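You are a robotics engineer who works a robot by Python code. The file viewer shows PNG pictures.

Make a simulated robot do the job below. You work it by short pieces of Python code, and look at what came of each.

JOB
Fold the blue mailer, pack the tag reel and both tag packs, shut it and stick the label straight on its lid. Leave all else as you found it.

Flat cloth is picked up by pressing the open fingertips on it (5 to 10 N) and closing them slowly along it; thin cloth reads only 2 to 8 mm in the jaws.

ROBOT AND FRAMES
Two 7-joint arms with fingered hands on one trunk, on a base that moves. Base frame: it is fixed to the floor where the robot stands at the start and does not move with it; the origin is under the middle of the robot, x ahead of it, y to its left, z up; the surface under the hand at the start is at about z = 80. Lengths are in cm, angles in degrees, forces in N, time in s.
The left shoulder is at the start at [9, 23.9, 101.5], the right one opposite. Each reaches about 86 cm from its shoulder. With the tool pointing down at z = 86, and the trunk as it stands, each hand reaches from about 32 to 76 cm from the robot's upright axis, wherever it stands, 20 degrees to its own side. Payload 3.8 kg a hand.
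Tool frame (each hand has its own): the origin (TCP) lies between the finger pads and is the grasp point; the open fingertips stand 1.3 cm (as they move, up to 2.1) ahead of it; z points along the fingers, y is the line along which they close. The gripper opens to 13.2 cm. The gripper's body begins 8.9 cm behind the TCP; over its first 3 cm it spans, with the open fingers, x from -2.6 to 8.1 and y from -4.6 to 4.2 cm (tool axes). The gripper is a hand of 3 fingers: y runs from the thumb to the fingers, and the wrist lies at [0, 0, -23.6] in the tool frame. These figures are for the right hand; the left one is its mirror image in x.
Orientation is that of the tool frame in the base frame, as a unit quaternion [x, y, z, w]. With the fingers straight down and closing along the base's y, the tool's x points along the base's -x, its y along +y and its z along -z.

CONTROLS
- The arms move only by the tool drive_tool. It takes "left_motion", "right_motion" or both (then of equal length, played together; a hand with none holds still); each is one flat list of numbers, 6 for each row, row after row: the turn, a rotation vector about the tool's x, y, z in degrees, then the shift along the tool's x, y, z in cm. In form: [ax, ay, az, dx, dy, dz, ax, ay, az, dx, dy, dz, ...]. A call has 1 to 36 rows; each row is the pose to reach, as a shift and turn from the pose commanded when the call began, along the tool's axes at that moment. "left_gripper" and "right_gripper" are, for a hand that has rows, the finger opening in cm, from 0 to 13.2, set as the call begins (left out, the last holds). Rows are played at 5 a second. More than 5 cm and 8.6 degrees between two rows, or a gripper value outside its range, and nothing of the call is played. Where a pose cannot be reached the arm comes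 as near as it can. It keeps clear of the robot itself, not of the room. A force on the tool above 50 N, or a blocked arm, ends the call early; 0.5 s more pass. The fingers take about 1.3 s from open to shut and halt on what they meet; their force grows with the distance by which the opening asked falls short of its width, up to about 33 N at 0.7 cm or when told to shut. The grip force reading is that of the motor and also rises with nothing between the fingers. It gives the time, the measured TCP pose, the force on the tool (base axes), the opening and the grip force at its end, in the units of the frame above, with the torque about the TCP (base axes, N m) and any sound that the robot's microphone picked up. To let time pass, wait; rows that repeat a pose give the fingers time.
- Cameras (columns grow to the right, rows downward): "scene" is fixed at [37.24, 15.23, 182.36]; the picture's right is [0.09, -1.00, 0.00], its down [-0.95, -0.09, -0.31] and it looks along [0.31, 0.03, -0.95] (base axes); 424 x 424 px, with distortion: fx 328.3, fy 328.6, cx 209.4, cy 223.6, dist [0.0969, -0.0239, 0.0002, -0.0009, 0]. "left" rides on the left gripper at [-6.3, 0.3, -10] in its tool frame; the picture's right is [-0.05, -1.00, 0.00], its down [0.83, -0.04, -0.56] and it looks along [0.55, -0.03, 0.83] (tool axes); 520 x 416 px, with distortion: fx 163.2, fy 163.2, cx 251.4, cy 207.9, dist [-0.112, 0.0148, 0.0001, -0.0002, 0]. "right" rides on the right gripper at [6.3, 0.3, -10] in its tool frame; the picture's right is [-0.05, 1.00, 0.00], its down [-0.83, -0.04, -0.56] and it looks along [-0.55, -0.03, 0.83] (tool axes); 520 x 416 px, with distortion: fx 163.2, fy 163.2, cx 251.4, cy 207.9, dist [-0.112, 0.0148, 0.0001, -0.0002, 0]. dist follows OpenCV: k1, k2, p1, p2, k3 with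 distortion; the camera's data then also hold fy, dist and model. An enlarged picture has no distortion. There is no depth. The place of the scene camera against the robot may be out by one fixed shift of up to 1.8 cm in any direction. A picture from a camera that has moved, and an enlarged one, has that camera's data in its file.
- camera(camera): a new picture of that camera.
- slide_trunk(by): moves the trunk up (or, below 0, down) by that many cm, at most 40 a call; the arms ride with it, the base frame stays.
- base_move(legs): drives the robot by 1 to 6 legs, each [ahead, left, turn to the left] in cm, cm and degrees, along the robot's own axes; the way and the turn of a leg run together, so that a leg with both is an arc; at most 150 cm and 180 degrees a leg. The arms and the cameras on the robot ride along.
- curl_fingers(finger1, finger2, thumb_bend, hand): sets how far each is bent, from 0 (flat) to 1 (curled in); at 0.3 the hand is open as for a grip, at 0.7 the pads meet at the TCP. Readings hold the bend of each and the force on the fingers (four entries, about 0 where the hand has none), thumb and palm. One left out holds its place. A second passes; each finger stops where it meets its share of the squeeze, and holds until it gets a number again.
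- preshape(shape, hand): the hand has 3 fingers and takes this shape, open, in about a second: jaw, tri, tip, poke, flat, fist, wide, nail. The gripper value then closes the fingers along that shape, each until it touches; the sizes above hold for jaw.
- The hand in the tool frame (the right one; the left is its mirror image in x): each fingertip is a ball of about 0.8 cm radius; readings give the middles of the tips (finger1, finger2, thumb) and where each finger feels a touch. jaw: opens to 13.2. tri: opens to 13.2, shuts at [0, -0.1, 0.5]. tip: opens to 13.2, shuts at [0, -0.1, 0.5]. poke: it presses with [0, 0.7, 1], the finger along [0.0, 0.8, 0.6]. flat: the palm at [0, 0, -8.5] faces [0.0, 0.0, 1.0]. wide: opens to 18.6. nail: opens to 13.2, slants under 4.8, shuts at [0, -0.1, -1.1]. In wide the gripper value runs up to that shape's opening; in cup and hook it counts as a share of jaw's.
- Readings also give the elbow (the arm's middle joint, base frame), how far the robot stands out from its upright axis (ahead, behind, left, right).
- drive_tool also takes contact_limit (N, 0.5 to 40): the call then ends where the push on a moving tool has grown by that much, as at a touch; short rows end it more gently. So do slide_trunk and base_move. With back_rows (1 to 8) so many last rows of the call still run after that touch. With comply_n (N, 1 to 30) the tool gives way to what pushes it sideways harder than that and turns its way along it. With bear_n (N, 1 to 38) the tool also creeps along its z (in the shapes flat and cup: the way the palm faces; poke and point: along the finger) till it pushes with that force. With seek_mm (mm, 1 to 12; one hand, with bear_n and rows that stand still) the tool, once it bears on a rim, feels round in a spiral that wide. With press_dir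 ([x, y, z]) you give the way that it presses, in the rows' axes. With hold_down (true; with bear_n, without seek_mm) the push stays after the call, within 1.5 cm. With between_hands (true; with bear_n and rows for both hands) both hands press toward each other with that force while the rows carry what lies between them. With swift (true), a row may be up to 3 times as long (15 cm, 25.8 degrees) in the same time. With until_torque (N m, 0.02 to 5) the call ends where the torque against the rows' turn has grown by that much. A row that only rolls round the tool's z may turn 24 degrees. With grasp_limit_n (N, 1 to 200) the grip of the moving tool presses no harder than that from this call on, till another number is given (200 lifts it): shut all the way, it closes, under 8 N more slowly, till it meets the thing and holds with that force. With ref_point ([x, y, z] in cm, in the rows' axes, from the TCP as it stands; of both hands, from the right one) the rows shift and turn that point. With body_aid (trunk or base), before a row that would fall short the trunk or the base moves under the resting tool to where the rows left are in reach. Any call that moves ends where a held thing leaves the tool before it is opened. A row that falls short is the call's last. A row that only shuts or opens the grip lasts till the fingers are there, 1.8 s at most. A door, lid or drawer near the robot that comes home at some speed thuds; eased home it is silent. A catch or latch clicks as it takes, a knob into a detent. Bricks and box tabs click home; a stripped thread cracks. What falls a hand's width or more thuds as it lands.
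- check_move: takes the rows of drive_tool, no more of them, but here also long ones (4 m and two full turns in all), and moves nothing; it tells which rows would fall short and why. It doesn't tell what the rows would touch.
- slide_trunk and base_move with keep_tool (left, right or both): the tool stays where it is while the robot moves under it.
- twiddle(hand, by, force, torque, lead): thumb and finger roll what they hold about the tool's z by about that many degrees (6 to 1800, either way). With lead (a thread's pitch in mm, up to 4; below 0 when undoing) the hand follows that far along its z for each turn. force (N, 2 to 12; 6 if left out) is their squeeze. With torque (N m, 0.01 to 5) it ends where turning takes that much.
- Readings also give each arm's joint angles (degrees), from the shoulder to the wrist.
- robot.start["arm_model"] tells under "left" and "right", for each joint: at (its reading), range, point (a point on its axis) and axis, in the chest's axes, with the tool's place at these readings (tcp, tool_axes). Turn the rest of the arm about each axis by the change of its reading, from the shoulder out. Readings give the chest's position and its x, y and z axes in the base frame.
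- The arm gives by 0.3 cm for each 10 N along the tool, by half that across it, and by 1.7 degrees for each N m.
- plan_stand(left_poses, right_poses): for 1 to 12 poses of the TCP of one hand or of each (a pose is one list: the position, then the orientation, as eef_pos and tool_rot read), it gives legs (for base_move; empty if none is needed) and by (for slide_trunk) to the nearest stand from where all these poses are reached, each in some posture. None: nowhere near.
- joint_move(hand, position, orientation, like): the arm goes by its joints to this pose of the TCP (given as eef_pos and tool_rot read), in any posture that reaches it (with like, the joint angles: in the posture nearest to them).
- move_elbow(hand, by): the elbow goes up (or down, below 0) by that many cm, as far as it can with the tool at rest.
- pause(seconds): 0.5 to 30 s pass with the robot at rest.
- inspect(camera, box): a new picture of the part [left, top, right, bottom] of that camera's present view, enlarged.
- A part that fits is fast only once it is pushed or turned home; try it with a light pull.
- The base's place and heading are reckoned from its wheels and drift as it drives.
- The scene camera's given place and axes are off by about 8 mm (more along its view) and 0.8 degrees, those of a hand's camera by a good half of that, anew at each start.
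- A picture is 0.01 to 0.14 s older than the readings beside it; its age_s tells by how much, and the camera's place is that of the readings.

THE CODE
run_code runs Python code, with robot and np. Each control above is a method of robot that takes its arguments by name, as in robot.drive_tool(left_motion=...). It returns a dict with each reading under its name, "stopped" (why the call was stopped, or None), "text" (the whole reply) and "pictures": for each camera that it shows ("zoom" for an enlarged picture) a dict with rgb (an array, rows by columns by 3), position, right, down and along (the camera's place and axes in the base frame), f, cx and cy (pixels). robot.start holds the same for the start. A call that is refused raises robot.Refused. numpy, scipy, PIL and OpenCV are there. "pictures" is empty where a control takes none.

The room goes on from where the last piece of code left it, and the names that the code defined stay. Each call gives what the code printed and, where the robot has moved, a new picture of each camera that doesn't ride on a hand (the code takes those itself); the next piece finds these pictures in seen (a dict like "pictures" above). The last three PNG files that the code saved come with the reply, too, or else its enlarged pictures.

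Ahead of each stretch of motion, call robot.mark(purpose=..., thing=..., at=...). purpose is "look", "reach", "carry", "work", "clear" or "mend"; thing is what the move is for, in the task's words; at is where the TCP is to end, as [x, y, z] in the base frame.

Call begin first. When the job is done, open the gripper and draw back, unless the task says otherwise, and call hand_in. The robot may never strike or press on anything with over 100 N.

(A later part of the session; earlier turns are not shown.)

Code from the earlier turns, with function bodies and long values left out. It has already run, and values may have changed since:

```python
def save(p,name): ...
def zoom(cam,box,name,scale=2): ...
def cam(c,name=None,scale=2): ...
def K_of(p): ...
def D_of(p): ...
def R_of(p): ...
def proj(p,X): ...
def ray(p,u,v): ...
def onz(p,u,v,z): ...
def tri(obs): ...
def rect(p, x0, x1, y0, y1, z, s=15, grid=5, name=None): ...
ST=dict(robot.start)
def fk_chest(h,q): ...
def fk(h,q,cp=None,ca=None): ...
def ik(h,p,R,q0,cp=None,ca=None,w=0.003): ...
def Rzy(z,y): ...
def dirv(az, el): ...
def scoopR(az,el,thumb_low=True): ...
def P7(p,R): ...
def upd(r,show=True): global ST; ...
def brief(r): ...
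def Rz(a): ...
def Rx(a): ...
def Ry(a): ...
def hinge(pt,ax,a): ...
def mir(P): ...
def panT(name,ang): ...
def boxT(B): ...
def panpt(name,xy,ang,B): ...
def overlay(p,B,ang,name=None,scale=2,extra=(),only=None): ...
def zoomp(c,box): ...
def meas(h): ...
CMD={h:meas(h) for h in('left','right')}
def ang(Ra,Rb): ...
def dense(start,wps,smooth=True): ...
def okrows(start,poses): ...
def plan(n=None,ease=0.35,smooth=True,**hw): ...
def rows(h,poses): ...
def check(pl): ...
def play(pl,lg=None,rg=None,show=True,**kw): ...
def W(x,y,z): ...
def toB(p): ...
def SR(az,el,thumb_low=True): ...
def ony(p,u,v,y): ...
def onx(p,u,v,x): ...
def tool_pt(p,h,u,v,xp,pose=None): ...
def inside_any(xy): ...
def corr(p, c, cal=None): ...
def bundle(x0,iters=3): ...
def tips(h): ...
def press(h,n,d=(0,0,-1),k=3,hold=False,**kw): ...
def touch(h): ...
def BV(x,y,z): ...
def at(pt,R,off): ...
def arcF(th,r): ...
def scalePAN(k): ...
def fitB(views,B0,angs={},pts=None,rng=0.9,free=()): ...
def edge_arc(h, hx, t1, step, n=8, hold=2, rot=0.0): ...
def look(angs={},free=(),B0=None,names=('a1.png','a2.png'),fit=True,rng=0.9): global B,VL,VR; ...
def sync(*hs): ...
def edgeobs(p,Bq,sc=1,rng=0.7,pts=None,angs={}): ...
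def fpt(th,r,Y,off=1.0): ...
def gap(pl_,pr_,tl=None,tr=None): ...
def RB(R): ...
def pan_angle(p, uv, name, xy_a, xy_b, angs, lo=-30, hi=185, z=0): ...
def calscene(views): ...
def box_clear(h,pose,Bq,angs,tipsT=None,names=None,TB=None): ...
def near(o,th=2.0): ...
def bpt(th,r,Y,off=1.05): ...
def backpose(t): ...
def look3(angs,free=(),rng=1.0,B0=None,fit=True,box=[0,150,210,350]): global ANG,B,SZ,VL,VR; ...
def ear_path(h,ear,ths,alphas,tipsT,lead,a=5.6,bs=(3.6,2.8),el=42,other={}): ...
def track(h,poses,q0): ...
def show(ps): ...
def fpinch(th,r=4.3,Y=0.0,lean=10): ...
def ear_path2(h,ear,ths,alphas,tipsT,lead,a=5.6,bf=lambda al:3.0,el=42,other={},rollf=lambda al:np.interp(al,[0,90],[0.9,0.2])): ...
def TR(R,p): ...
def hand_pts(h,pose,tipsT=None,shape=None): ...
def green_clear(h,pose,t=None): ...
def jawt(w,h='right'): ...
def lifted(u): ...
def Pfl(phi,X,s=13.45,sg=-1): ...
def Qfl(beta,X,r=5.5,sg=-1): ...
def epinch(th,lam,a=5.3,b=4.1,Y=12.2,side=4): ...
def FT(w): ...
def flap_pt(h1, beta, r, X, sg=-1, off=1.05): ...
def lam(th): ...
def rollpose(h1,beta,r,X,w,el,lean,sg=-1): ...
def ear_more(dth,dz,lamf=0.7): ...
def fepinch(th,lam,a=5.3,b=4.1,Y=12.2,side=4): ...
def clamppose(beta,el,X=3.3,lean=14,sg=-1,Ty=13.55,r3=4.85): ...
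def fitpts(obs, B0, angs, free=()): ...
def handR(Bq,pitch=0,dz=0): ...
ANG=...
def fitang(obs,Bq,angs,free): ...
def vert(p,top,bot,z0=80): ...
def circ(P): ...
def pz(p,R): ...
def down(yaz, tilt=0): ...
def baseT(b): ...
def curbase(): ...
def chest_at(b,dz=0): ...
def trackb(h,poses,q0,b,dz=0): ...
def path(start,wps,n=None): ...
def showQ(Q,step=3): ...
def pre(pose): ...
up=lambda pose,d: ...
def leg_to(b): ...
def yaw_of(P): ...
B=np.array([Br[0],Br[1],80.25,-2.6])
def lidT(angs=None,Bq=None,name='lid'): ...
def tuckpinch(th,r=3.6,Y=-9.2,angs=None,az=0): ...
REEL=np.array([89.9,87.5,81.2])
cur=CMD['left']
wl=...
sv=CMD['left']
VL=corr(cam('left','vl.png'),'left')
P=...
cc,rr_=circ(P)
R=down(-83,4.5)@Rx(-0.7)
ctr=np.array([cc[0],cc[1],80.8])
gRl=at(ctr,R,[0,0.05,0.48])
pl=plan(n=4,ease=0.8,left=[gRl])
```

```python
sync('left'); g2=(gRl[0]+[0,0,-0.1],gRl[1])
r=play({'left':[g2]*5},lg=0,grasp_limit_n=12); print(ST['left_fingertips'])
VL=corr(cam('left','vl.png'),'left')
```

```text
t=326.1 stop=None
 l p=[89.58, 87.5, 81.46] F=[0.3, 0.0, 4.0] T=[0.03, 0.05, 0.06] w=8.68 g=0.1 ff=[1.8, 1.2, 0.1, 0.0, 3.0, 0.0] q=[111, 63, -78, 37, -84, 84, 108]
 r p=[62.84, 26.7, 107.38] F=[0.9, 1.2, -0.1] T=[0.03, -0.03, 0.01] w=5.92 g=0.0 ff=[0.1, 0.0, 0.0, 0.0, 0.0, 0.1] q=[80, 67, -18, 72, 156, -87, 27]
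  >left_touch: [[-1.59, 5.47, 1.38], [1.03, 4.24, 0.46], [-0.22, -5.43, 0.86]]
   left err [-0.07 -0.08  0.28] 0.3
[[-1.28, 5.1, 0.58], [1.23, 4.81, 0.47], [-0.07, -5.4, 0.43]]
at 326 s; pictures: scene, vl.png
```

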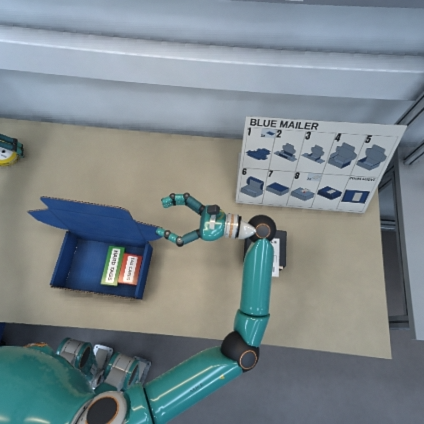

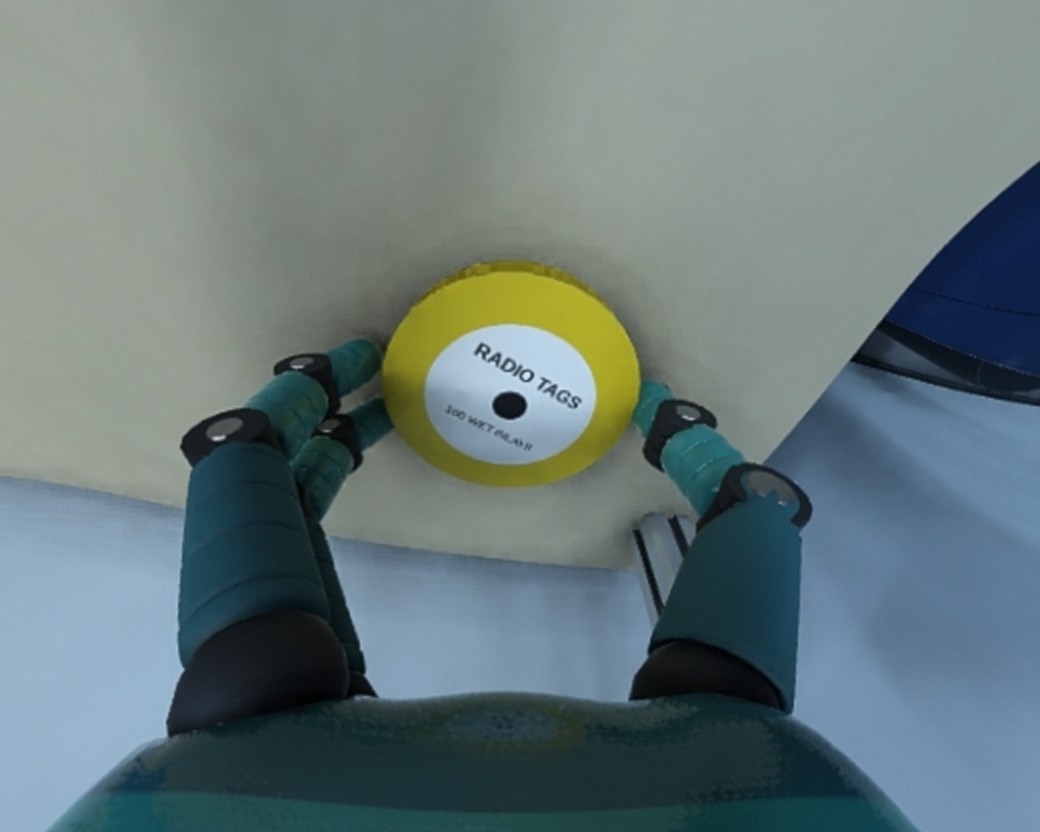

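```python
r=upd(robot.pause(seconds=0.5)); print(ST['left_fingertips'])
VL=corr(cam('left','vl.png'),'left')
```

```text
t=326.6 stop=None
 l p=[89.62, 87.37, 81.41] F=[-0.3, -2.7, 3.7] T=[-0.08, 0.05, 0.02] w=8.34 g=6.0 ff=[3.4, 0.0, 0.1, 0.1, 1.7, 0.0] q=[111, 63, -78, 38, -84, 84, 108]
 r p=[62.84, 26.68, 107.39] F=[-1.1, -0.9, 0.3] T=[-0.04, 0.02, 0.0] w=5.92 g=0.0 ff=[0.0, 0.0, 0.0, 0.0, 0.1, 0.0] q=[80, 67, -18, 72, 156, -87, 27]
  >left_touch: [[-1.49, 4.99, 1.23], -, [-0.42, -5.81, 1.01]]
[[-1.2, 4.78, 0.46], [1.16, 4.9, 0.47], [0.0, -5.61, 0.34]]
at 327 s; pictures: scene, vl.png
```

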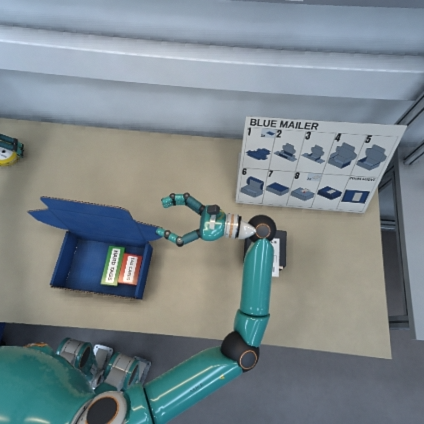

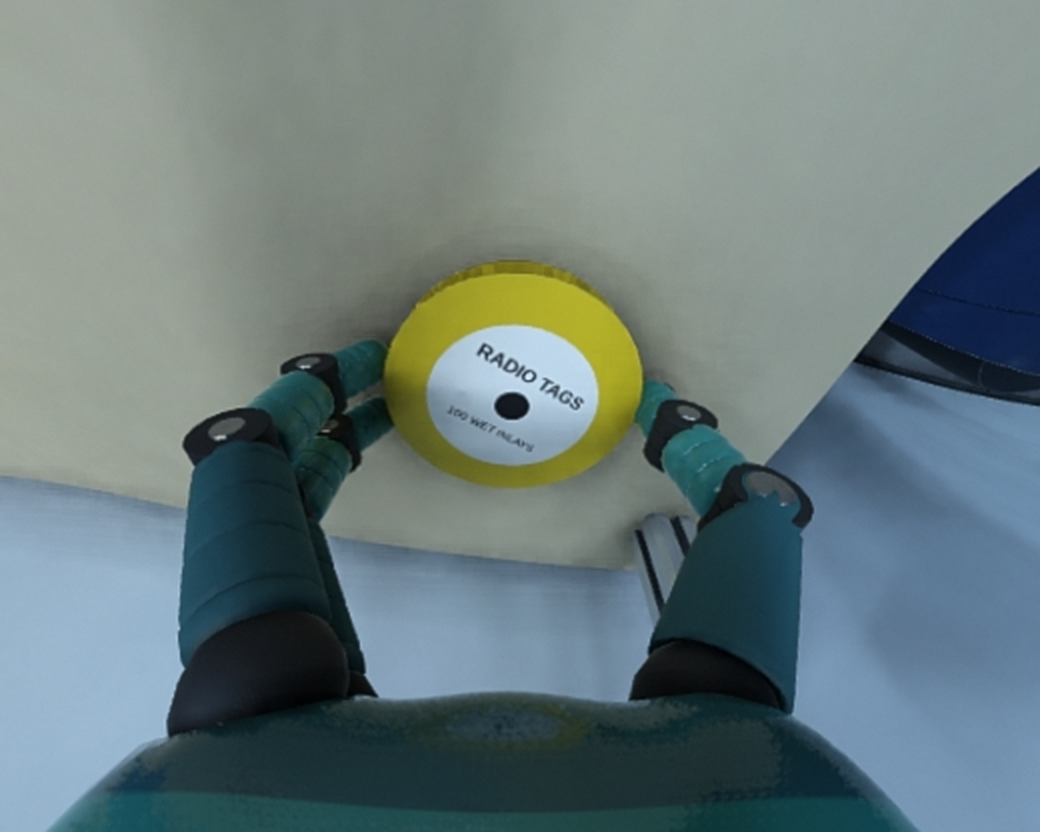

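```python
r=upd(robot.pause(seconds=1.0)); print(ST['left_fingertips'])
```

```text
t=327.6 stop=None
 l p=[89.6, 87.41, 81.46] F=[-0.2, -0.5, 4.4] T=[-0.12, 0.04, 0.02] w=8.03 g=11.6 ff=[8.8, 5.8, 0.0, 0.1, 12.4, 0.0] q=[111, 63, -77, 38, -84, 84, 108]
 r p=[62.83, 26.68, 107.39] F=[-0.2, 0.1, -0.3] T=[-0.01, 0.0, 0.01] w=5.92 g=0.0 ff=[0.0, 0.0, 0.0, 0.1, 0.0, 0.1] q=[80, 67, -18, 72, 156, -87, 27]
  >left_touch: [[-1.22, 4.48, 0.98], [0.99, 4.18, 0.52], [-0.09, -4.69, 0.44]]
[[-1.2, 4.78, 0.46], [1.22, 4.72, 0.47], [-0.03, -5.24, 0.44]]
at 328 s; pictures: scene
```

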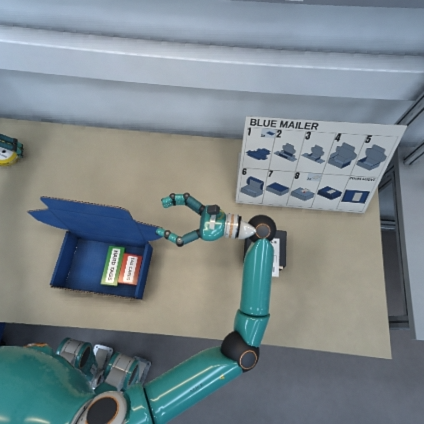

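```python
cur=CMD['left']; T45=Ry(4.5)@Rx(-0.7)
hl=(W(-0.3,5.7,10.9),down(180+B[3])@T45)
wl=[up(cur,4.6),(np.array([83,85.5,89.5]),down(-90)@T45),(np.array([63,79,92]),down(-120)@T45),(np.array([53.8,68,92]),down(-155)@T45),hl]
s0=up(cur,1.8); sv=CMD['left']; CMD['left']=s0; P=[up(cur,0.5),up(cur,1.0),s0]+plan(ease=0.4,left=wl)['left']; CMD['left']=sv
pl={'left':P}; check(pl)
print([ (i,near(box_clear('left',a,B,ANG),1.8)) for i,a in enumerate(P[3:]) if near(box_clear('left',a,B,ANG),1.8)])
robot.mark(purpose='carry',thing='tag reel',at=[float(v) for v in W(-0.3,5.7,1.45)])
r=play(pl)
VL=corr(cam('left'),'left'); overlay(VL,B,ANG,'vl.png',only=['base','front','back','outL','outR','inL','inR','lid'])
```

```text
check: 20 rows; every row is in reach
left fingertips at the last pose, as now bent (base frame): [[48.9, 53.9, 90.5], [48.9, 51.5, 90.6], [58.8, 52.3, 90.6]]
[]
t=332.0 stop=None
 l p=[53.72, 52.34, 91.01] F=[0.5, -0.2, -0.5] T=[0.03, 0.0, -0.03] w=7.99 g=11.8 ff=[6.3, 5.6, 0.0, 0.0, 11.5, 0.0] q=[127, 54, -71, 117, -74, 89, 102]
 r p=[62.88, 26.7, 107.37] F=[-0.4, -0.3, -0.2] T=[0.02, -0.02, -0.01] w=5.92 g=0.2 ff=[0.1, 0.1, 0.0, 0.1, 0.0, 0.0] q=[80, 67, -18, 72, 156, -88, 27]
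  >left_touch: [[-0.97, 4.22, 0.51], [0.96, 4.1, 0.51], [0.02, -4.7, 0.43]]
   left err [-0.04 -0.09 -0.14] 0.5
at 332 s; pictures: scene, vl.png
```

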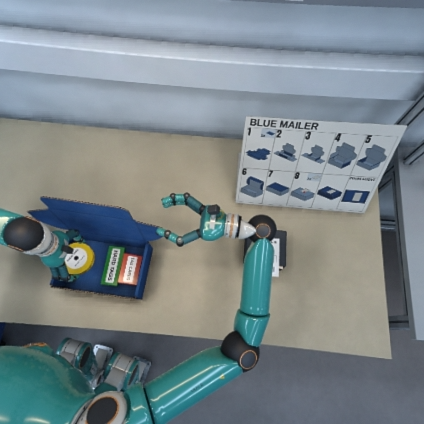

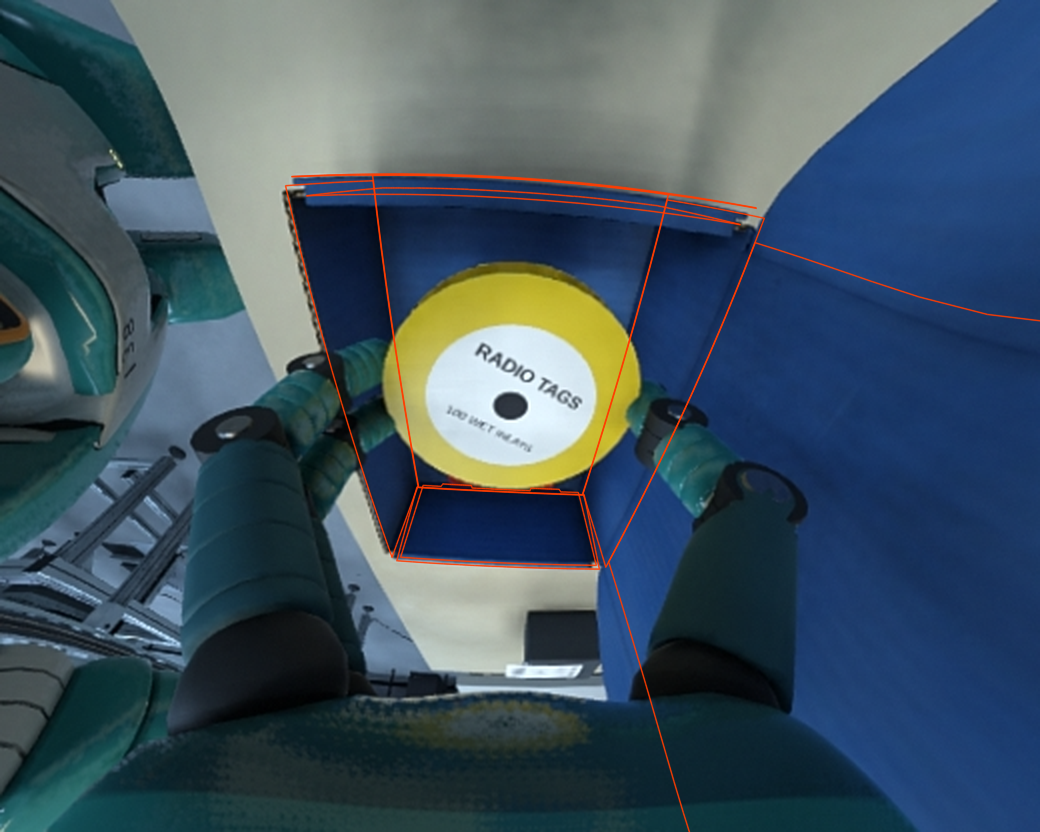

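```python
sync('left'); pL,RL=meas('left')
cr=onz(VL,510.5/2,405.5/2,pL[2]-0.0); off=toB(cr)-toB(pL); print(off)
pr_=(W(-0.45,5.45-off[1],1.5),down(180+B[3])@T45)
print(near(box_clear('left',pr_,B,ANG,jawt(9.8,'left')),2))
pl=plan(n=6,ease=0.85,left=[up(pr_,6.5),up(pr_,3),pr_])
r=play(pl)
VL=corr(cam('left'),'left'); overlay(VL,B,ANG,'vl.png',only=['base','front','back','outL','outR','inL','inR','lid'])
```

```text
[ 0.16 -0.11  0.  ]
{'base': (0.1, 0), 'front': (0.8, 0), 'back': (1.5, 32), 'table': (0.3, 0)}
t=333.5 stop=None
 l p=[53.6, 52.3, 81.85] F=[1.2, -0.1, 1.3] T=[0.06, 0.06, -0.04] w=7.95 g=11.9 ff=[9.1, 5.6, 0.0, 0.1, 11.7, 0.0] q=[118, 52, -76, 121, -86, 82, 104]
 r p=[62.87, 26.71, 107.39] F=[0.1, 0.1, 0.2] T=[-0.01, 0.0, -0.01] w=5.92 g=0.0 ff=[0.0, 0.0, 0.0, 0.0, 0.1, 0.0] q=[80, 67, -18, 72, 156, -87, 27]
  >left_touch: [[-1.04, 4.25, 0.81], [1.03, 4.14, 0.55], [-0.01, -4.62, 0.22]]
   left err [-0.  -0.   0.1] 0.6
at 334 s; pictures: scene, vl.png
```

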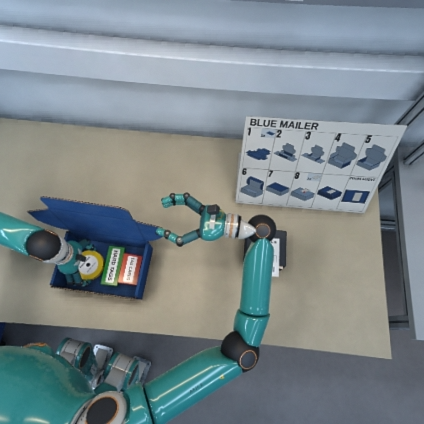

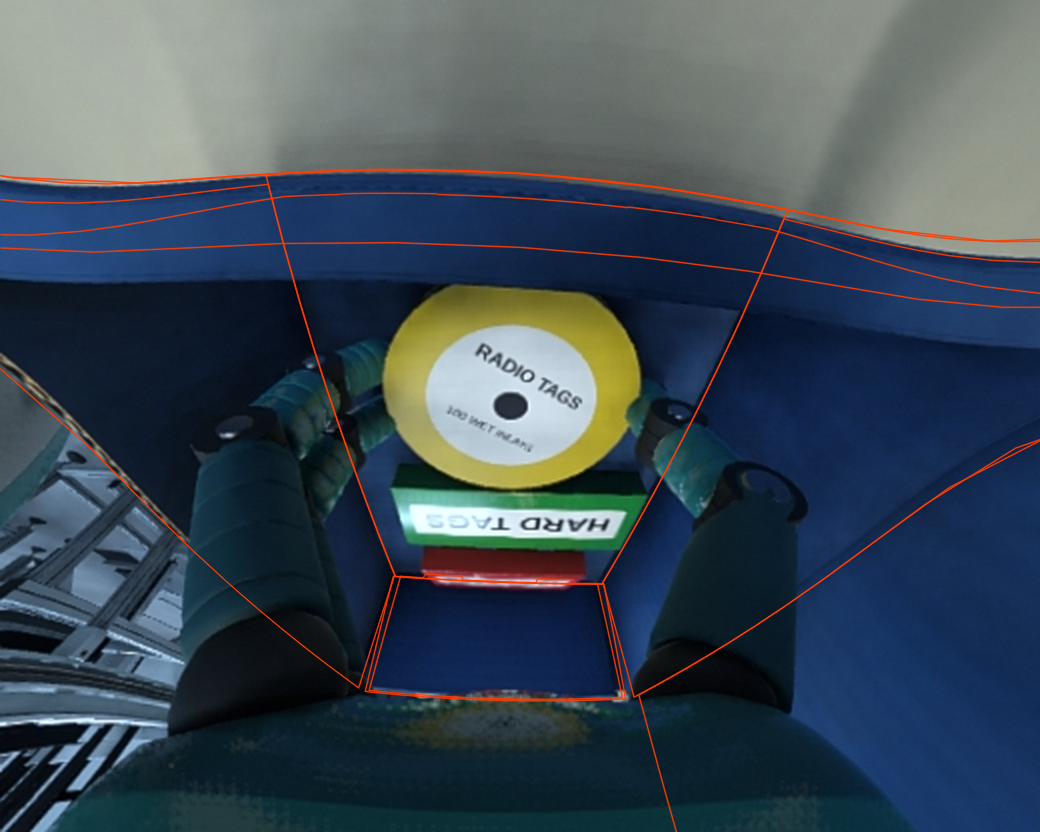

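```python
def dustpinch(sg,th,phi,s0=11.2,d0=4.3,al=25,angs=None,Bq=None):
    a=dict(ANG if angs is None else angs); nm='dustL' if sg>0 else 'dustR'; a[nm]=th; a['lid']=180-a['back']-phi
    T=lidT(a,Bq,nm); u=T[:3,0]; f=sg*T[:3,1]; nn=T[:3,2]
    p=(T@np.array([15.4114+s0,sg*(11.1946+d0),0,1.]))[:3]; c,s=np.cos(np.radians(al)),np.sin(np.radians(al))
    return at(p,Rzy(-(c*u+s*f),nn),[0,0,0.45])
seq=[(0,94.7),(30,92),(60,87),(92,80),(92,65),(92,50),(92,38)]
for bx in (-12,-8,-4,0):
    b=np.array([bx,48.5,-2.6]); print('base',bx)
    for h,sg,q0 in (('left',1,[117,82,-73,86,-79,97,44]),('right',-1,[110,82,-73,86,79,-97,-44])):
        P=[dustpinch(sg,t,p) for t,p in seq]; P2=[P[0]]+path(P[0],P[1:])
        Q=trackb(h,P2,q0,b); print(h,'maxerr',round(max(e for _,e,_ in Q),2)); showQ(Q,6)
```

```text
base -12
left maxerr 26.12
0 [130  38 -68  13 -72 100  12] 5.87 [ 30.  72. 112.]
6 [135  30 -74   2 -77  92  48] 4.1 [ 29.  67. 114.]
12 [139  18 -84   2 -88  86 103] 10.66 [ 27.  61. 114.]
18 [ 121   -8 -111    2 -130   64  172] 26.12 [23. 51. 99.]
right maxerr 24.94
0 [ 129   36  -57   14   97 -100 -166] 5.79 [ 28.  22. 112.]
6 [ 136   28  -63    2   93  -92 -129] 4.07 [ 27.  27. 114.]
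12 [139  16 -74   2  81 -86 -74] 10.24 [ 26.  35. 114.]
18 [ 118  -12 -113    2   41  -66    3] 24.94 [21. 44. 96.]
base -8
left maxerr 28.65
0 [130  39 -67  15 -72 103  13] 2.81 [ 34.  73. 112.]
6 [136  30 -73   2 -77  97  49] 7.11 [ 33.  67. 114.]
12 [141  17 -84   2 -88  91 105] 13.53 [ 31.  60. 114.]
18 [ 122  -12 -104    2 -137   72  172] 28.65 [25. 49. 99.]
right maxerr 27.47
0 [ 129   37  -56   17   98 -104 -164] 2.77 [ 32.  21. 112.]
6 [ 137   28  -62    2   92  -96 -129] 7.07 [ 31.  27. 115.]
12 [141  15 -73   2  80 -91 -73] 13.15 [ 29.  35. 115.]
18 [ 116  -16 -114    2   39  -74    7] 27.47 [23. 46. 95.]
base -4
left maxerr 5.47
0 [128  46 -66  31 -69 104  22] 0.45 [ 37.  77. 112.]
6 [124  68 -67  86 -79  80  93] 0.03 [ 33.  89. 112.]
12 [ 129   65  -73  108 -104   85  162] 0.02 [ 33.  86. 114.]
18 [  90   60  -53  142 -164  102  172] 5.47 [33. 89. 97.]
right maxerr 0.6
0 [ 125   44  -54   33  101 -106 -154] 0.6 [ 35.  17. 111.]
6 [116  63 -52  86  92 -88 -84] 0.02 [ 31.   7. 109.]
12 [119  59 -58 106  70 -96 -20] 0.02 [ 32.   9. 109.]
18 [ 103   56  -81  140    2 -107   12] 0.03 [ 32.   8. 100.]
base 0
left maxerr 6.26
0 [124  56 -65  54 -65 100  34] 0.12 [ 40.  83. 111.]
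6 [124  73 -67  97 -78  79  99] 0.02 [ 35.  91. 113.]
12 [ 131   67  -73  116 -102   88  168] 0.02 [ 37.  87. 115.]
18 [  91   55  -53  144 -164  111  172] 6.26 [38. 87. 96.]
right maxerr 1.22
0 [ 119   53  -51   55  105 -105 -143] 0.24 [ 38.  12. 109.]
6 [114  68 -50  96  94 -88 -78] 0.02 [ 33.   4. 109.]
12 [119  61 -57 115  72 -98 -14] 0.02 [ 35.   8. 110.]
18 [  91   50  -70  144   -7 -115    0] 1.22 [35.  9. 94.]
at 334 s; pictures: none, as the robot has not moved
```

```python
B=np.array([53.65,46.55,80.25,-2.7])
cur=CMD['left']
Rh=RB(Ry(-14))@down(90+B[3]); print(Rh.round(2))
hold=at(W(-3.0,11.95,4.6),Rh,[0,0,0.45]); hov=(hold[0]-Rh[:,2]*5.5,Rh)
P=[up(cur,0.2)]; sv=CMD['left']; CMD['left']=P[0]
P+=plan(ease=0.3,left=[(cur[0]+BV(0,0,6),RB(Rz(-6))@cur[1]),(W(-1.8,7.5,10.6),RB(Ry(-4))@down(150+B[3])),(W(-3.6,10.8,11.2),RB(Ry(-10))@down(112+B[3])),hov])['left']; CMD['left']=sv
pl={'left':P}; check(pl)
for a in P: print(toB(a[0]),near(box_clear('left',a,B,ANG,jawt(9.4,'left')),1.3))
for t in (0,30,60,95): print(t,near(box_clear('left',hold,B,dict(ANG,tuck=t),jawt(1,'left'),names=['tuck','lid','dustL','front']),4),gap(hold,tuckpinch(t),jawt(1,'left'),jawt(0.3)))
showQ(trackb('left',P+[hold],ST['left_joint angles'],curbase()),4)
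```

```text
[[-0.97  0.05  0.24]
 [ 0.05  1.   -0.01]
 [-0.24  0.   -0.97]]
check: 14 rows; every row is in reach
left fingertips at the last pose, as now bent (base frame): [[51.2, 63.5, 90.3], [48.9, 63.6, 89.7], [49.5, 53.7, 90.2]]
[-0.32  5.75  1.7 ] {'base': (0.3, 0), 'front': (1.2, 0), 'table': (0.5, 0)}
[-0.32  5.75  5.59] {}
[-0.34  5.77  7.96] {}
[-0.67  6.13  9.23] {}
[-1.25  6.79 10.14] {}
[-1.81  7.51 10.6 ] {'rollL': (1.2, 0)}
[-2.24  8.22 10.83] {}
[-2.65  9.01 11.  ] {}
[-3.04  9.79 11.13] {}
[-3.4  10.47 11.19] {}
[-3.72 10.98 11.18] {}
[-4.   11.39 10.98] {}
[-4.24 11.71 10.68] {}
[-4.44 11.95 10.37] {}
0 {'front': (3.3, 12), 'table': (3.6, 12)} (20.8, 44, 24)
30 {'front': (3.3, 12), 'table': (3.6, 12)} (19.8, 44, 24)
60 {'front': (3.3, 12), 'table': (3.6, 12)} (19.2, 44, 0)
95 {'front': (3.3, 12), 'table': (3.6, 12)} (18.6, 44, 0)
0 [118  52 -76 120 -86  82 104] 0.0 [ 59.  84. 107.]
4 [126  53 -70 120 -76  92  84] 0.01 [ 59.  83. 112.]
8 [127  55 -67 129 -78  96  58] 0.01 [ 58.  84. 112.]
12 [126  57 -65 137 -81  98  34] 0.01 [ 58.  85. 112.]
14 [119  56 -71 139 -92  95  29] 0.02 [ 59.  86. 109.]
at 334 s; pictures: scene
```

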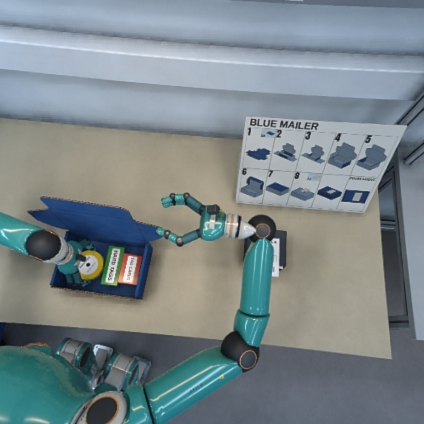

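```python
Rh=RB(Ry(-7))@down(90+B[3])
hold=at(W(-3.0,11.95,4.6),Rh,[0,0,0.45]); hov=(hold[0]-Rh[:,2]*5.5,Rh)
P=[up(cur,0.2)]; sv=CMD['left']; CMD['left']=P[0]
P+=plan(ease=0.3,left=[(cur[0]+BV(0,0,6),RB(Rz(-6))@cur[1]),(W(-1.6,7.5,10.8),RB(Ry(-2))@down(150+B[3])),(W(-3.1,10.8,11.2),RB(Ry(-5))@down(112+B[3])),hov])['left']; CMD['left']=sv
print([near(box_clear('left',hold,B,dict(ANG,tuck=t),jawt(1,'left'),names=['tuck','lid','dustL']),6) for t in (60,95)])
robot.mark(purpose='reach',thing='left wall of the blue mailer, to hold it',at=[float(v) for v in hold[0]])
r=play({'left':P},lg=9.5,grasp_limit_n=200)
VL=corr(cam('left'),'left'); overlay(VL,B,ANG,'vl.png',only=['base','front','back','outL','outR','inL','inR','lid'])
VR=corr(cam('right'),'right'); overlay(VR,B,ANG,'vr.png',only=['base','front','back','outL','outR','lid','tuck','dustR','dustL'])
ZT=corr(zoom('right',[205,110,305,270],'z1.png'),'right')
```

```text
[{'tuck': (4.6, 44), 'lid': (5.0, 45), 'dustL': (4.9, 45), 'table': (3.8, 12)}, {'tuck': (3.6, 46), 'lid': (5.0, 45), 'dustL': (4.9, 45), 'table': (3.8, 12)}]
t=336.7 stop=None
 l p=[50.41, 58.77, 90.75] F=[0.9, 0.6, -0.2] T=[0.02, 0.03, 0.0] w=9.49 g=0.0 ff=[0.0, 0.1, 0.1, 0.0, 0.1, 0.0] q=[122, 59, -63, 134, -77, 97, 23]
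 r p=[62.87, 26.71, 107.38] F=[0.3, 0.4, 0.0] T=[0.01, -0.02, 0.04] w=5.92 g=0.0 ff=[0.1, 0.1, 0.0, 0.0, 0.0, 0.0] q=[80, 67, -18, 72, 156, -87, 27]
   left err [-0.08  0.11 -0.01] 0.4
at 337 s; pictures: scene, vl.png, vr.png, z1.png
```

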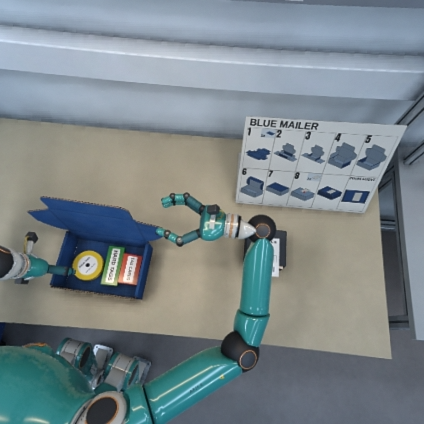

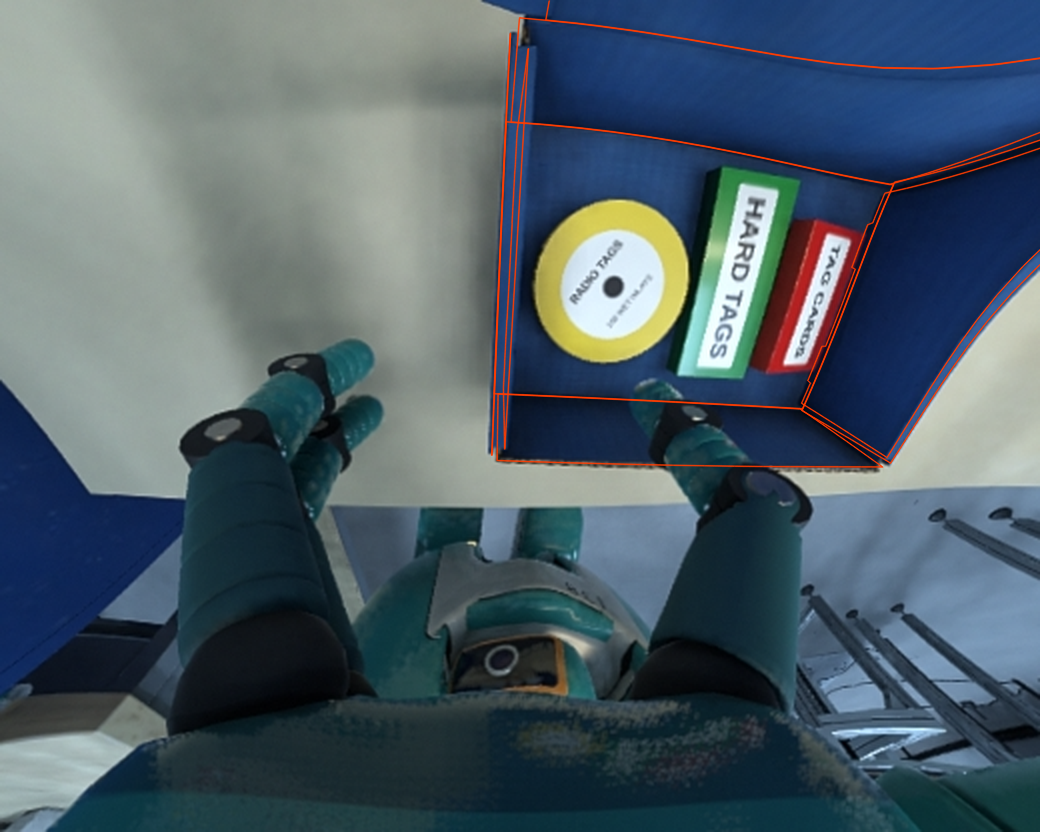

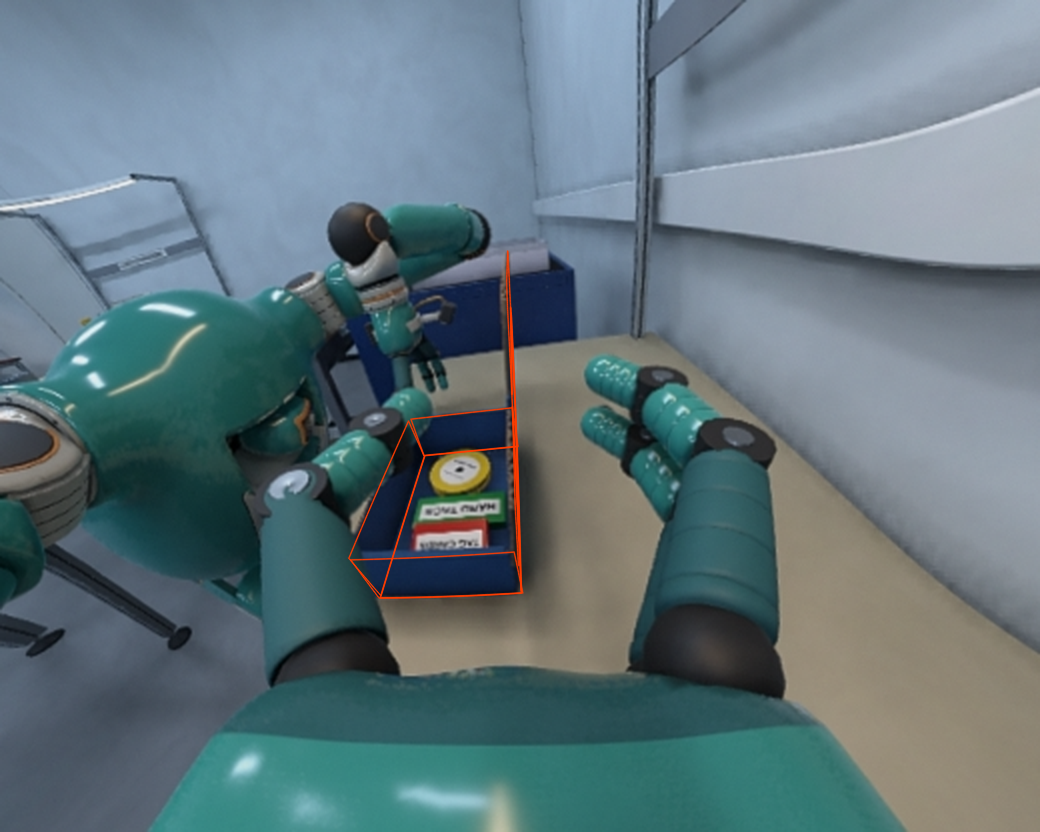

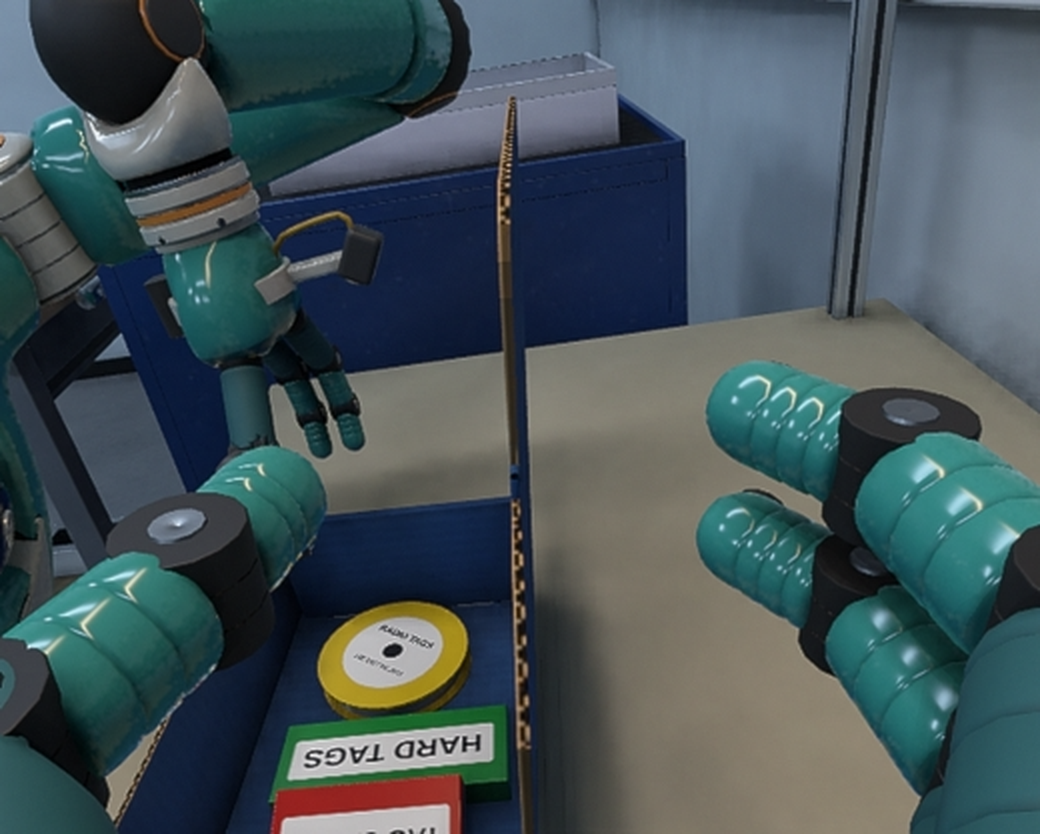

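```python
def onY(p,u,v,Y):
    o=toB(p['position']); d=Rz(-B[3])@ray(p,u/2,v/2); return o+d*(Y-o[1])/d[1]
for u,v,Y in [(513,98,8.7),(504,195,-8.7),(504,235,-10.14),(506,295,-10.74),(514,465,-10.74),(524,748,-17.67)]: print(onY(ZT,u,v,Y))
for xy in [(37.65,8.73),(37.65,-8.73),(37.05,-10.14),(35.64,-10.74),(30.82,-10.74)]: print('model',toB(panpt('tuck',xy,ANG,B)))
print('model',toB(panpt('dustR',(27.81,-17.67),ANG,B)))
pR,RR=meas('right'); print(proj(ZT,[pR+RR@np.array(t) for t in ST['right_fingertips']])*2)
print('left wall top',[toB(onz(VL,u/2,v/2,87.9)) for u,v in [(511,47),(536,47),(488,447),(505,447)]])
```

```text
[10.38  8.7  29.36]
[10.16 -8.7  29.19]
[ 10.09 -10.14  28.6 ]
[  9.98 -10.74  27.37]
[  9.56 -10.74  22.74]
[  9.37 -17.67  19.6 ]
model [10.32  8.73 29.67]
model [10.32 -8.73 29.67]
model [ 10.27 -10.14  29.07]
model [ 10.16 -10.74  27.67]
model [  9.76 -10.74  22.86]
model [  9.51 -17.67  19.86]
[[776.45 396.36]
 [755.61 530.37]
 [263.49 490.22]]
left wall top [array([ 7.55, 12.24,  7.65]), array([ 7.61, 11.43,  7.65]), array([-7.53, 12.47,  7.65]), array([-7.5 , 11.66,  7.65])]
at 337 s; pictures: none, as the robot has not moved
```

```python
B=np.array([53.62,46.5,80.25,-3.45]); sync()
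Rh=RB(Ry(-7))@down(90+B[3]); hold=at(W(-3.0,12.0,4.6),Rh,[0,0,0.45])
tp0=tuckpinch(0,3.8,-8.9)
pl=plan(n=5,ease=0.7,left=[hold],right=[tp0]); check(pl)
robot.mark(purpose='reach',thing='tuck flap of the blue mailer',at=[float(v) for v in tp0[0]])
r=play(pl,lg=3.2,rg=2.6,grasp_limit_n=200)
VR=corr(cam('right','vr.png'),'right'); VL=corr(cam('left','vl.png'),'left')
```

```text
check: 5 rows; every row is in reach
left fingertips at the last pose, as now bent (base frame): [[52.9, 64.2, 84.9], [50.5, 64.3, 84.5], [51.0, 53.1, 84.9]]
right fingertips at the last pose, as now bent (base frame): [[66.9, 36.9, 107.7], [66.7, 36.9, 105.3], [59.2, 37.2, 107.1]]
t=338.2 stop=None
 l p=[51.14, 58.7, 85.2] F=[-0.6, -0.9, 0.3] T=[0.04, 0.01, 0.02] w=3.38 g=17.0 ff=[0.0, 0.1, 0.1, 0.1, 0.0, 0.0] q=[116, 58, -68, 136, -88, 94, 22]
 r p=[63.19, 36.61, 106.76] F=[0.0, -0.1, -0.4] T=[0.01, 0.0, -0.01] w=2.51 g=0.1 ff=[0.0, 0.0, 0.1, 0.0, 0.1, 0.1] q=[76, 56, -11, 87, 142, -74, 38]
   left err [-0.15  0.04 -0.1 ] 0.5
   right err [ 0.08  0.05 -0.14] 0.1
at 338 s; pictures: scene, vr.png, vl.png
```

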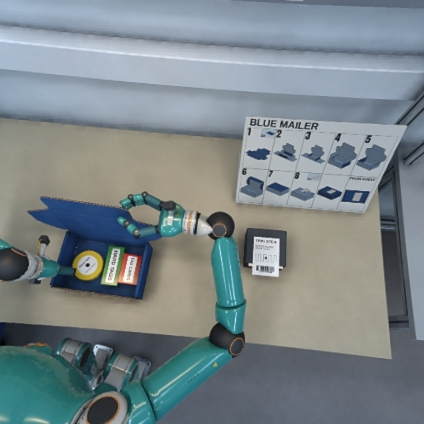

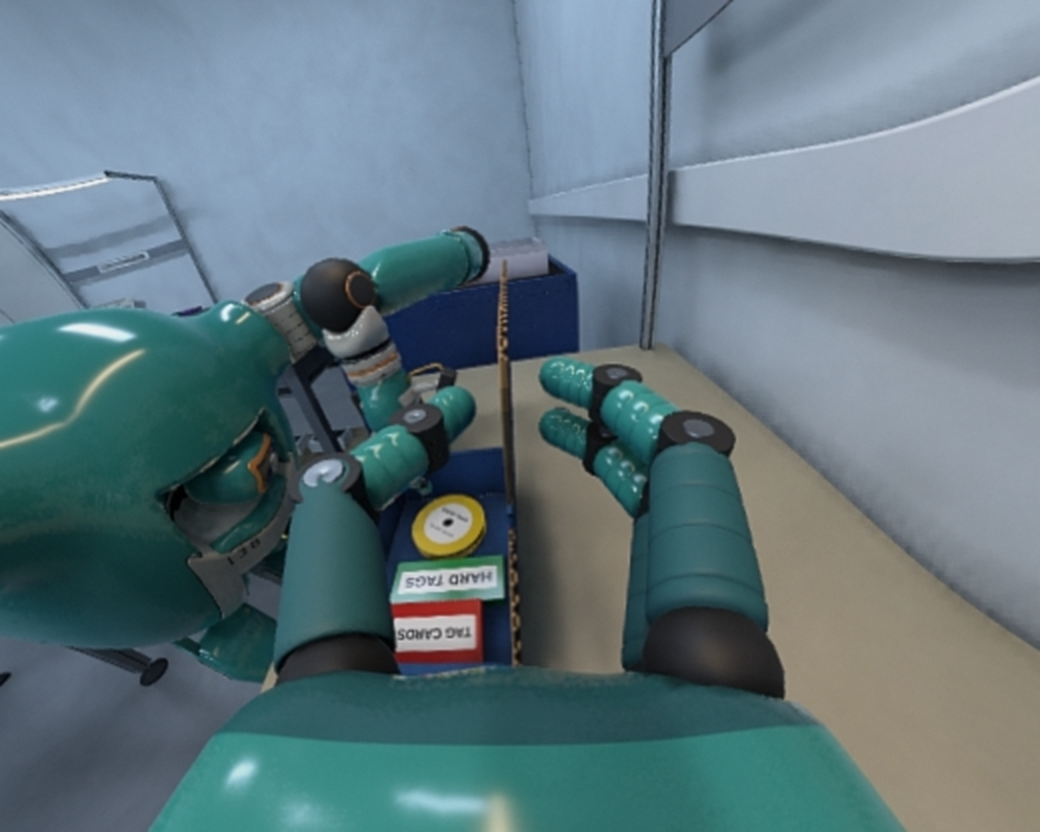

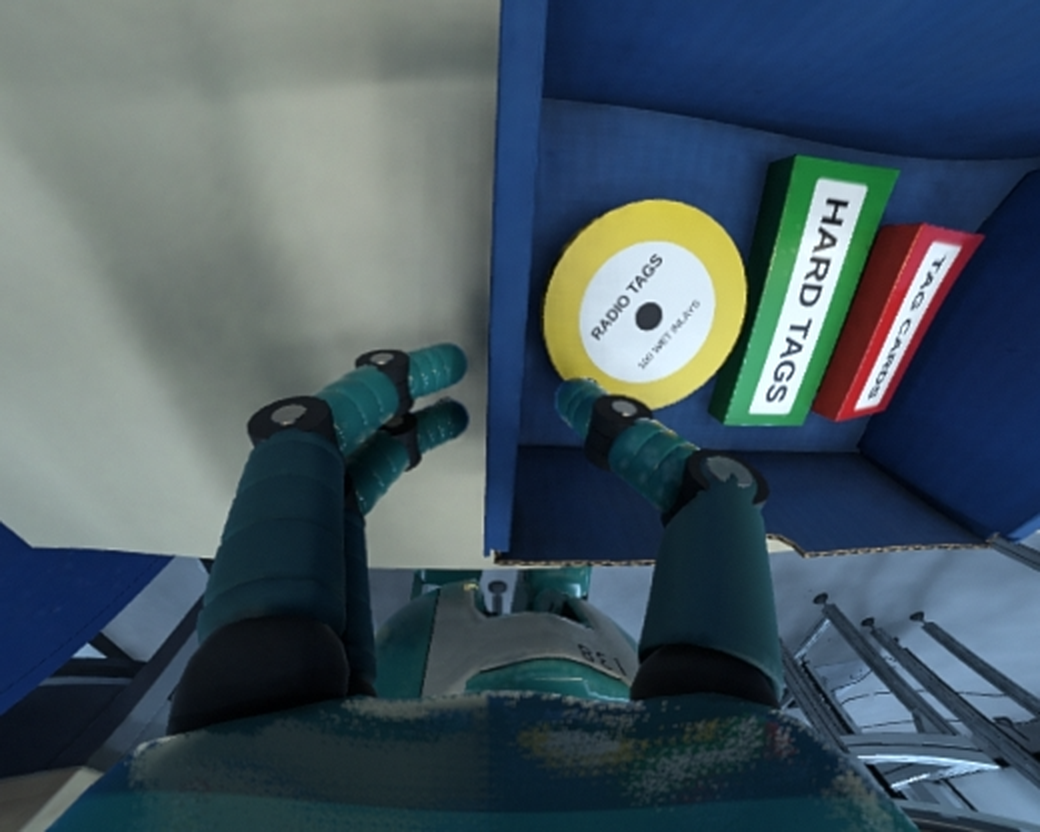

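```python
robot.mark(purpose='work',thing='blue mailer, held down for creasing the tuck flap',at=[float(v) for v in hold[0]])
r=play({'left':[CMD['left']]*3,'right':[CMD['right']]*3},lg=0,rg=0)
r=press('left',16,k=3,hold=True)
print(tips('left'),tips('right'))
VR=corr(cam('right','vr.png'),'right')
```

```text
t=340.1 stop=None
 l p=[51.15, 58.71, 85.18] F=[-0.6, -1.9, 0.5] T=[0.04, -0.01, 0.03] w=0.69 g=33.4 ff=[14.8, 14.9, 0.0, 0.1, 30.3, 0.1] q=[116, 58, -68, 135, -88, 94, 22]
 r p=[63.21, 36.6, 106.75] F=[-0.2, 0.2, 0.6] T=[-0.01, 0.07, -0.01] w=0.03 g=33.3 ff=[14.8, 15.3, 0.0, 0.0, 30.2, 0.1] q=[76, 56, -11, 87, 142, -74, 38]
  >left_touch: [[-1.15, 0.38, 0.36], [1.17, 0.44, 0.5], [0.01, -0.65, 0.32]]
  >right_touch: [[1.19, 0.3, 0.35], [-1.12, 0.16, 0.48], [0.0, -0.08, 0.32]]
   left err [-0.14  0.05 -0.12] 0.4
   right err [ 0.1   0.04 -0.15] 0.1
t=340.9 stop=None
 l p=[51.26, 58.56, 84.96] F=[0.0, 2.2, 18.2] T=[0.1, 0.01, -0.01] w=0.74 g=32.6 ff=[18.7, 18.5, 0.1, 0.0, 35.1, 0.0] q=[116, 57, -68, 136, -88, 94, 23]
 r p=[63.19, 36.55, 106.83] F=[0.5, -0.2, -0.6] T=[-0.03, -0.01, -0.05] w=0.03 g=33.0 ff=[14.6, 15.8, 0.0, 0.0, 30.3, 0.0] q=[76, 56, -11, 88, 142, -74, 38]
  >left_touch: [[-1.25, 0.43, 0.43], [1.04, 0.43, 0.4], [-0.07, -0.45, 0.26]]
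  >right_touch: [[1.2, 0.14, 0.41], [-1.14, 0.16, 0.48], [0.03, -0.05, 0.29]]
[[-1.87 12.78  4.47]
 [-4.23 12.77  4.15]
 [-3.03 10.81  4.44]] [[10.93 -8.95 27.74]
 [10.76 -8.87 25.35]
 [ 9.51 -9.05 26.66]]
at 341 s; pictures: scene, vr.png
```

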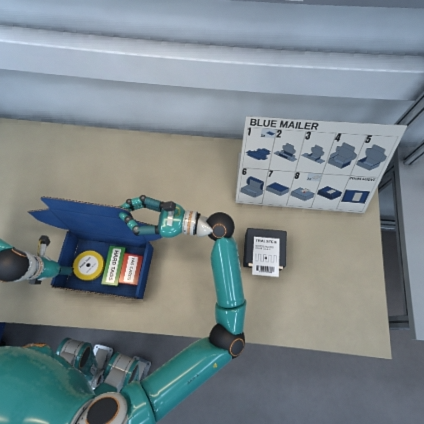

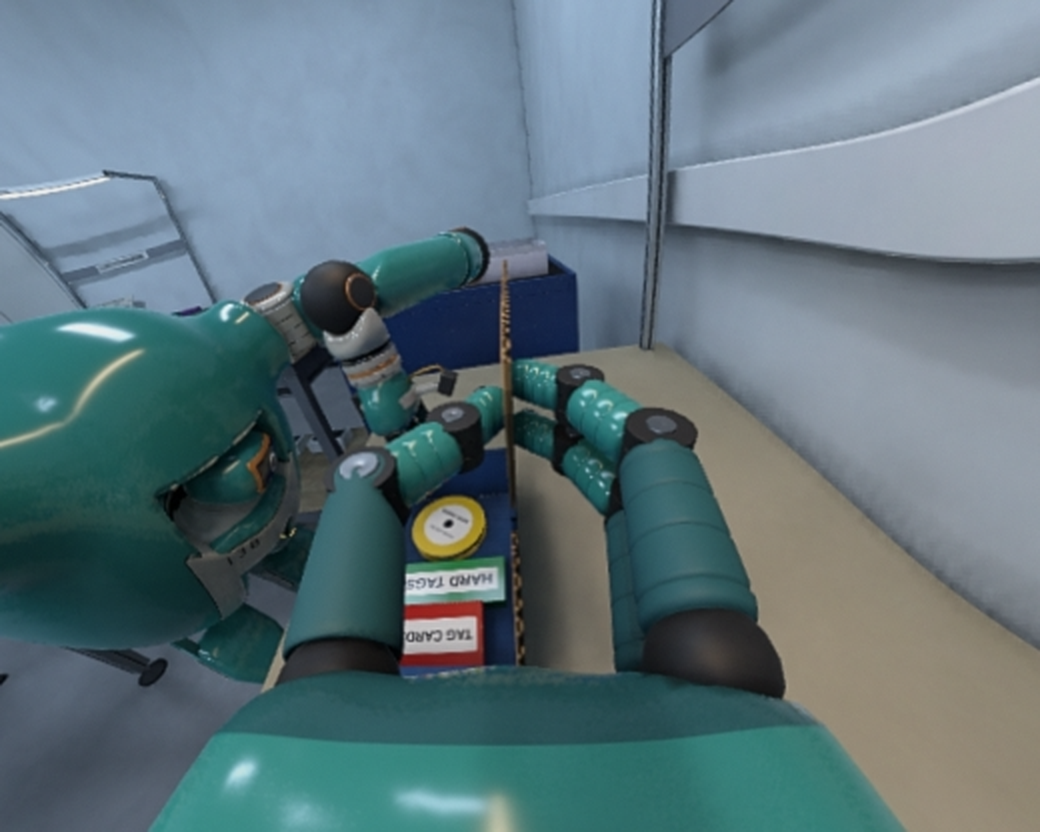

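```python
def tuckpose(th,lead=0,lid=0,r=3.75):
    p,R=tuckpinch(th,r,-8.9,dict(ANG,lid=lid)); c=p+R@np.array([0,0,.45]); return at(c,RB(Ry(-lead))@R,[0,0,.45])
wp=[tuckpose(10,3,2),tuckpose(22,6,3),tuckpose(35,6,4),tuckpose(48,6,4)]
pl=plan(n=8,ease=0.2,right=wp); check(pl)
robot.mark(purpose='work',thing='tuck flap of the blue mailer',at=[float(v) for v in tuckpose(95,5,4)[0]])
r=play(pl); print(ST['right_fingertips'])
VR=corr(cam('right'),'right'); overlay(VR,B,dict(ANG,tuck=48,lid=4),'vr.png',only=['base','front','back','lid','tuck','dustR','dustL']); VL=corr(cam('left','vl.png'),'left')
```

```text
check: 8 rows; every row is in reach
right fingertips at the last pose, as now bent (base frame): [[58.4, 37.3, 106.9], [60.3, 37.2, 105.5], [58.5, 37.1, 105.1]]
t=342.9 stop=None
 l p=[51.26, 58.55, 84.97] F=[0.7, 2.8, 16.1] T=[0.11, -0.01, 0.04] w=0.74 g=32.7 ff=[18.6, 18.6, 0.0, 0.0, 34.4, 0.0] q=[116, 57, -68, 135, -88, 94, 23]
 r p=[58.69, 36.92, 105.84] F=[-0.8, -0.7, 6.5] T=[0.1, 0.16, -0.03] w=0.02 g=33.1 ff=[20.8, 14.0, 0.0, 0.1, 31.6, 0.0] q=[67, 48, 4, 98, 131, -78, -10]
  >left_touch: [[-1.19, 0.44, 0.47], [1.16, 0.34, 0.39], [-0.01, -0.5, 0.26]]
  >right_touch: [[1.28, 0.51, 0.5], [-0.93, 0.0, 0.39], [-0.12, -0.13, 0.32]]
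   right err [-0.29  0.11  0.13] 0.4
[[1.18, 0.93, 0.51], [-1.23, 0.5, 0.43], [0.03, -0.65, 0.31]]
at 343 s; pictures: scene, vr.png, vl.png
```

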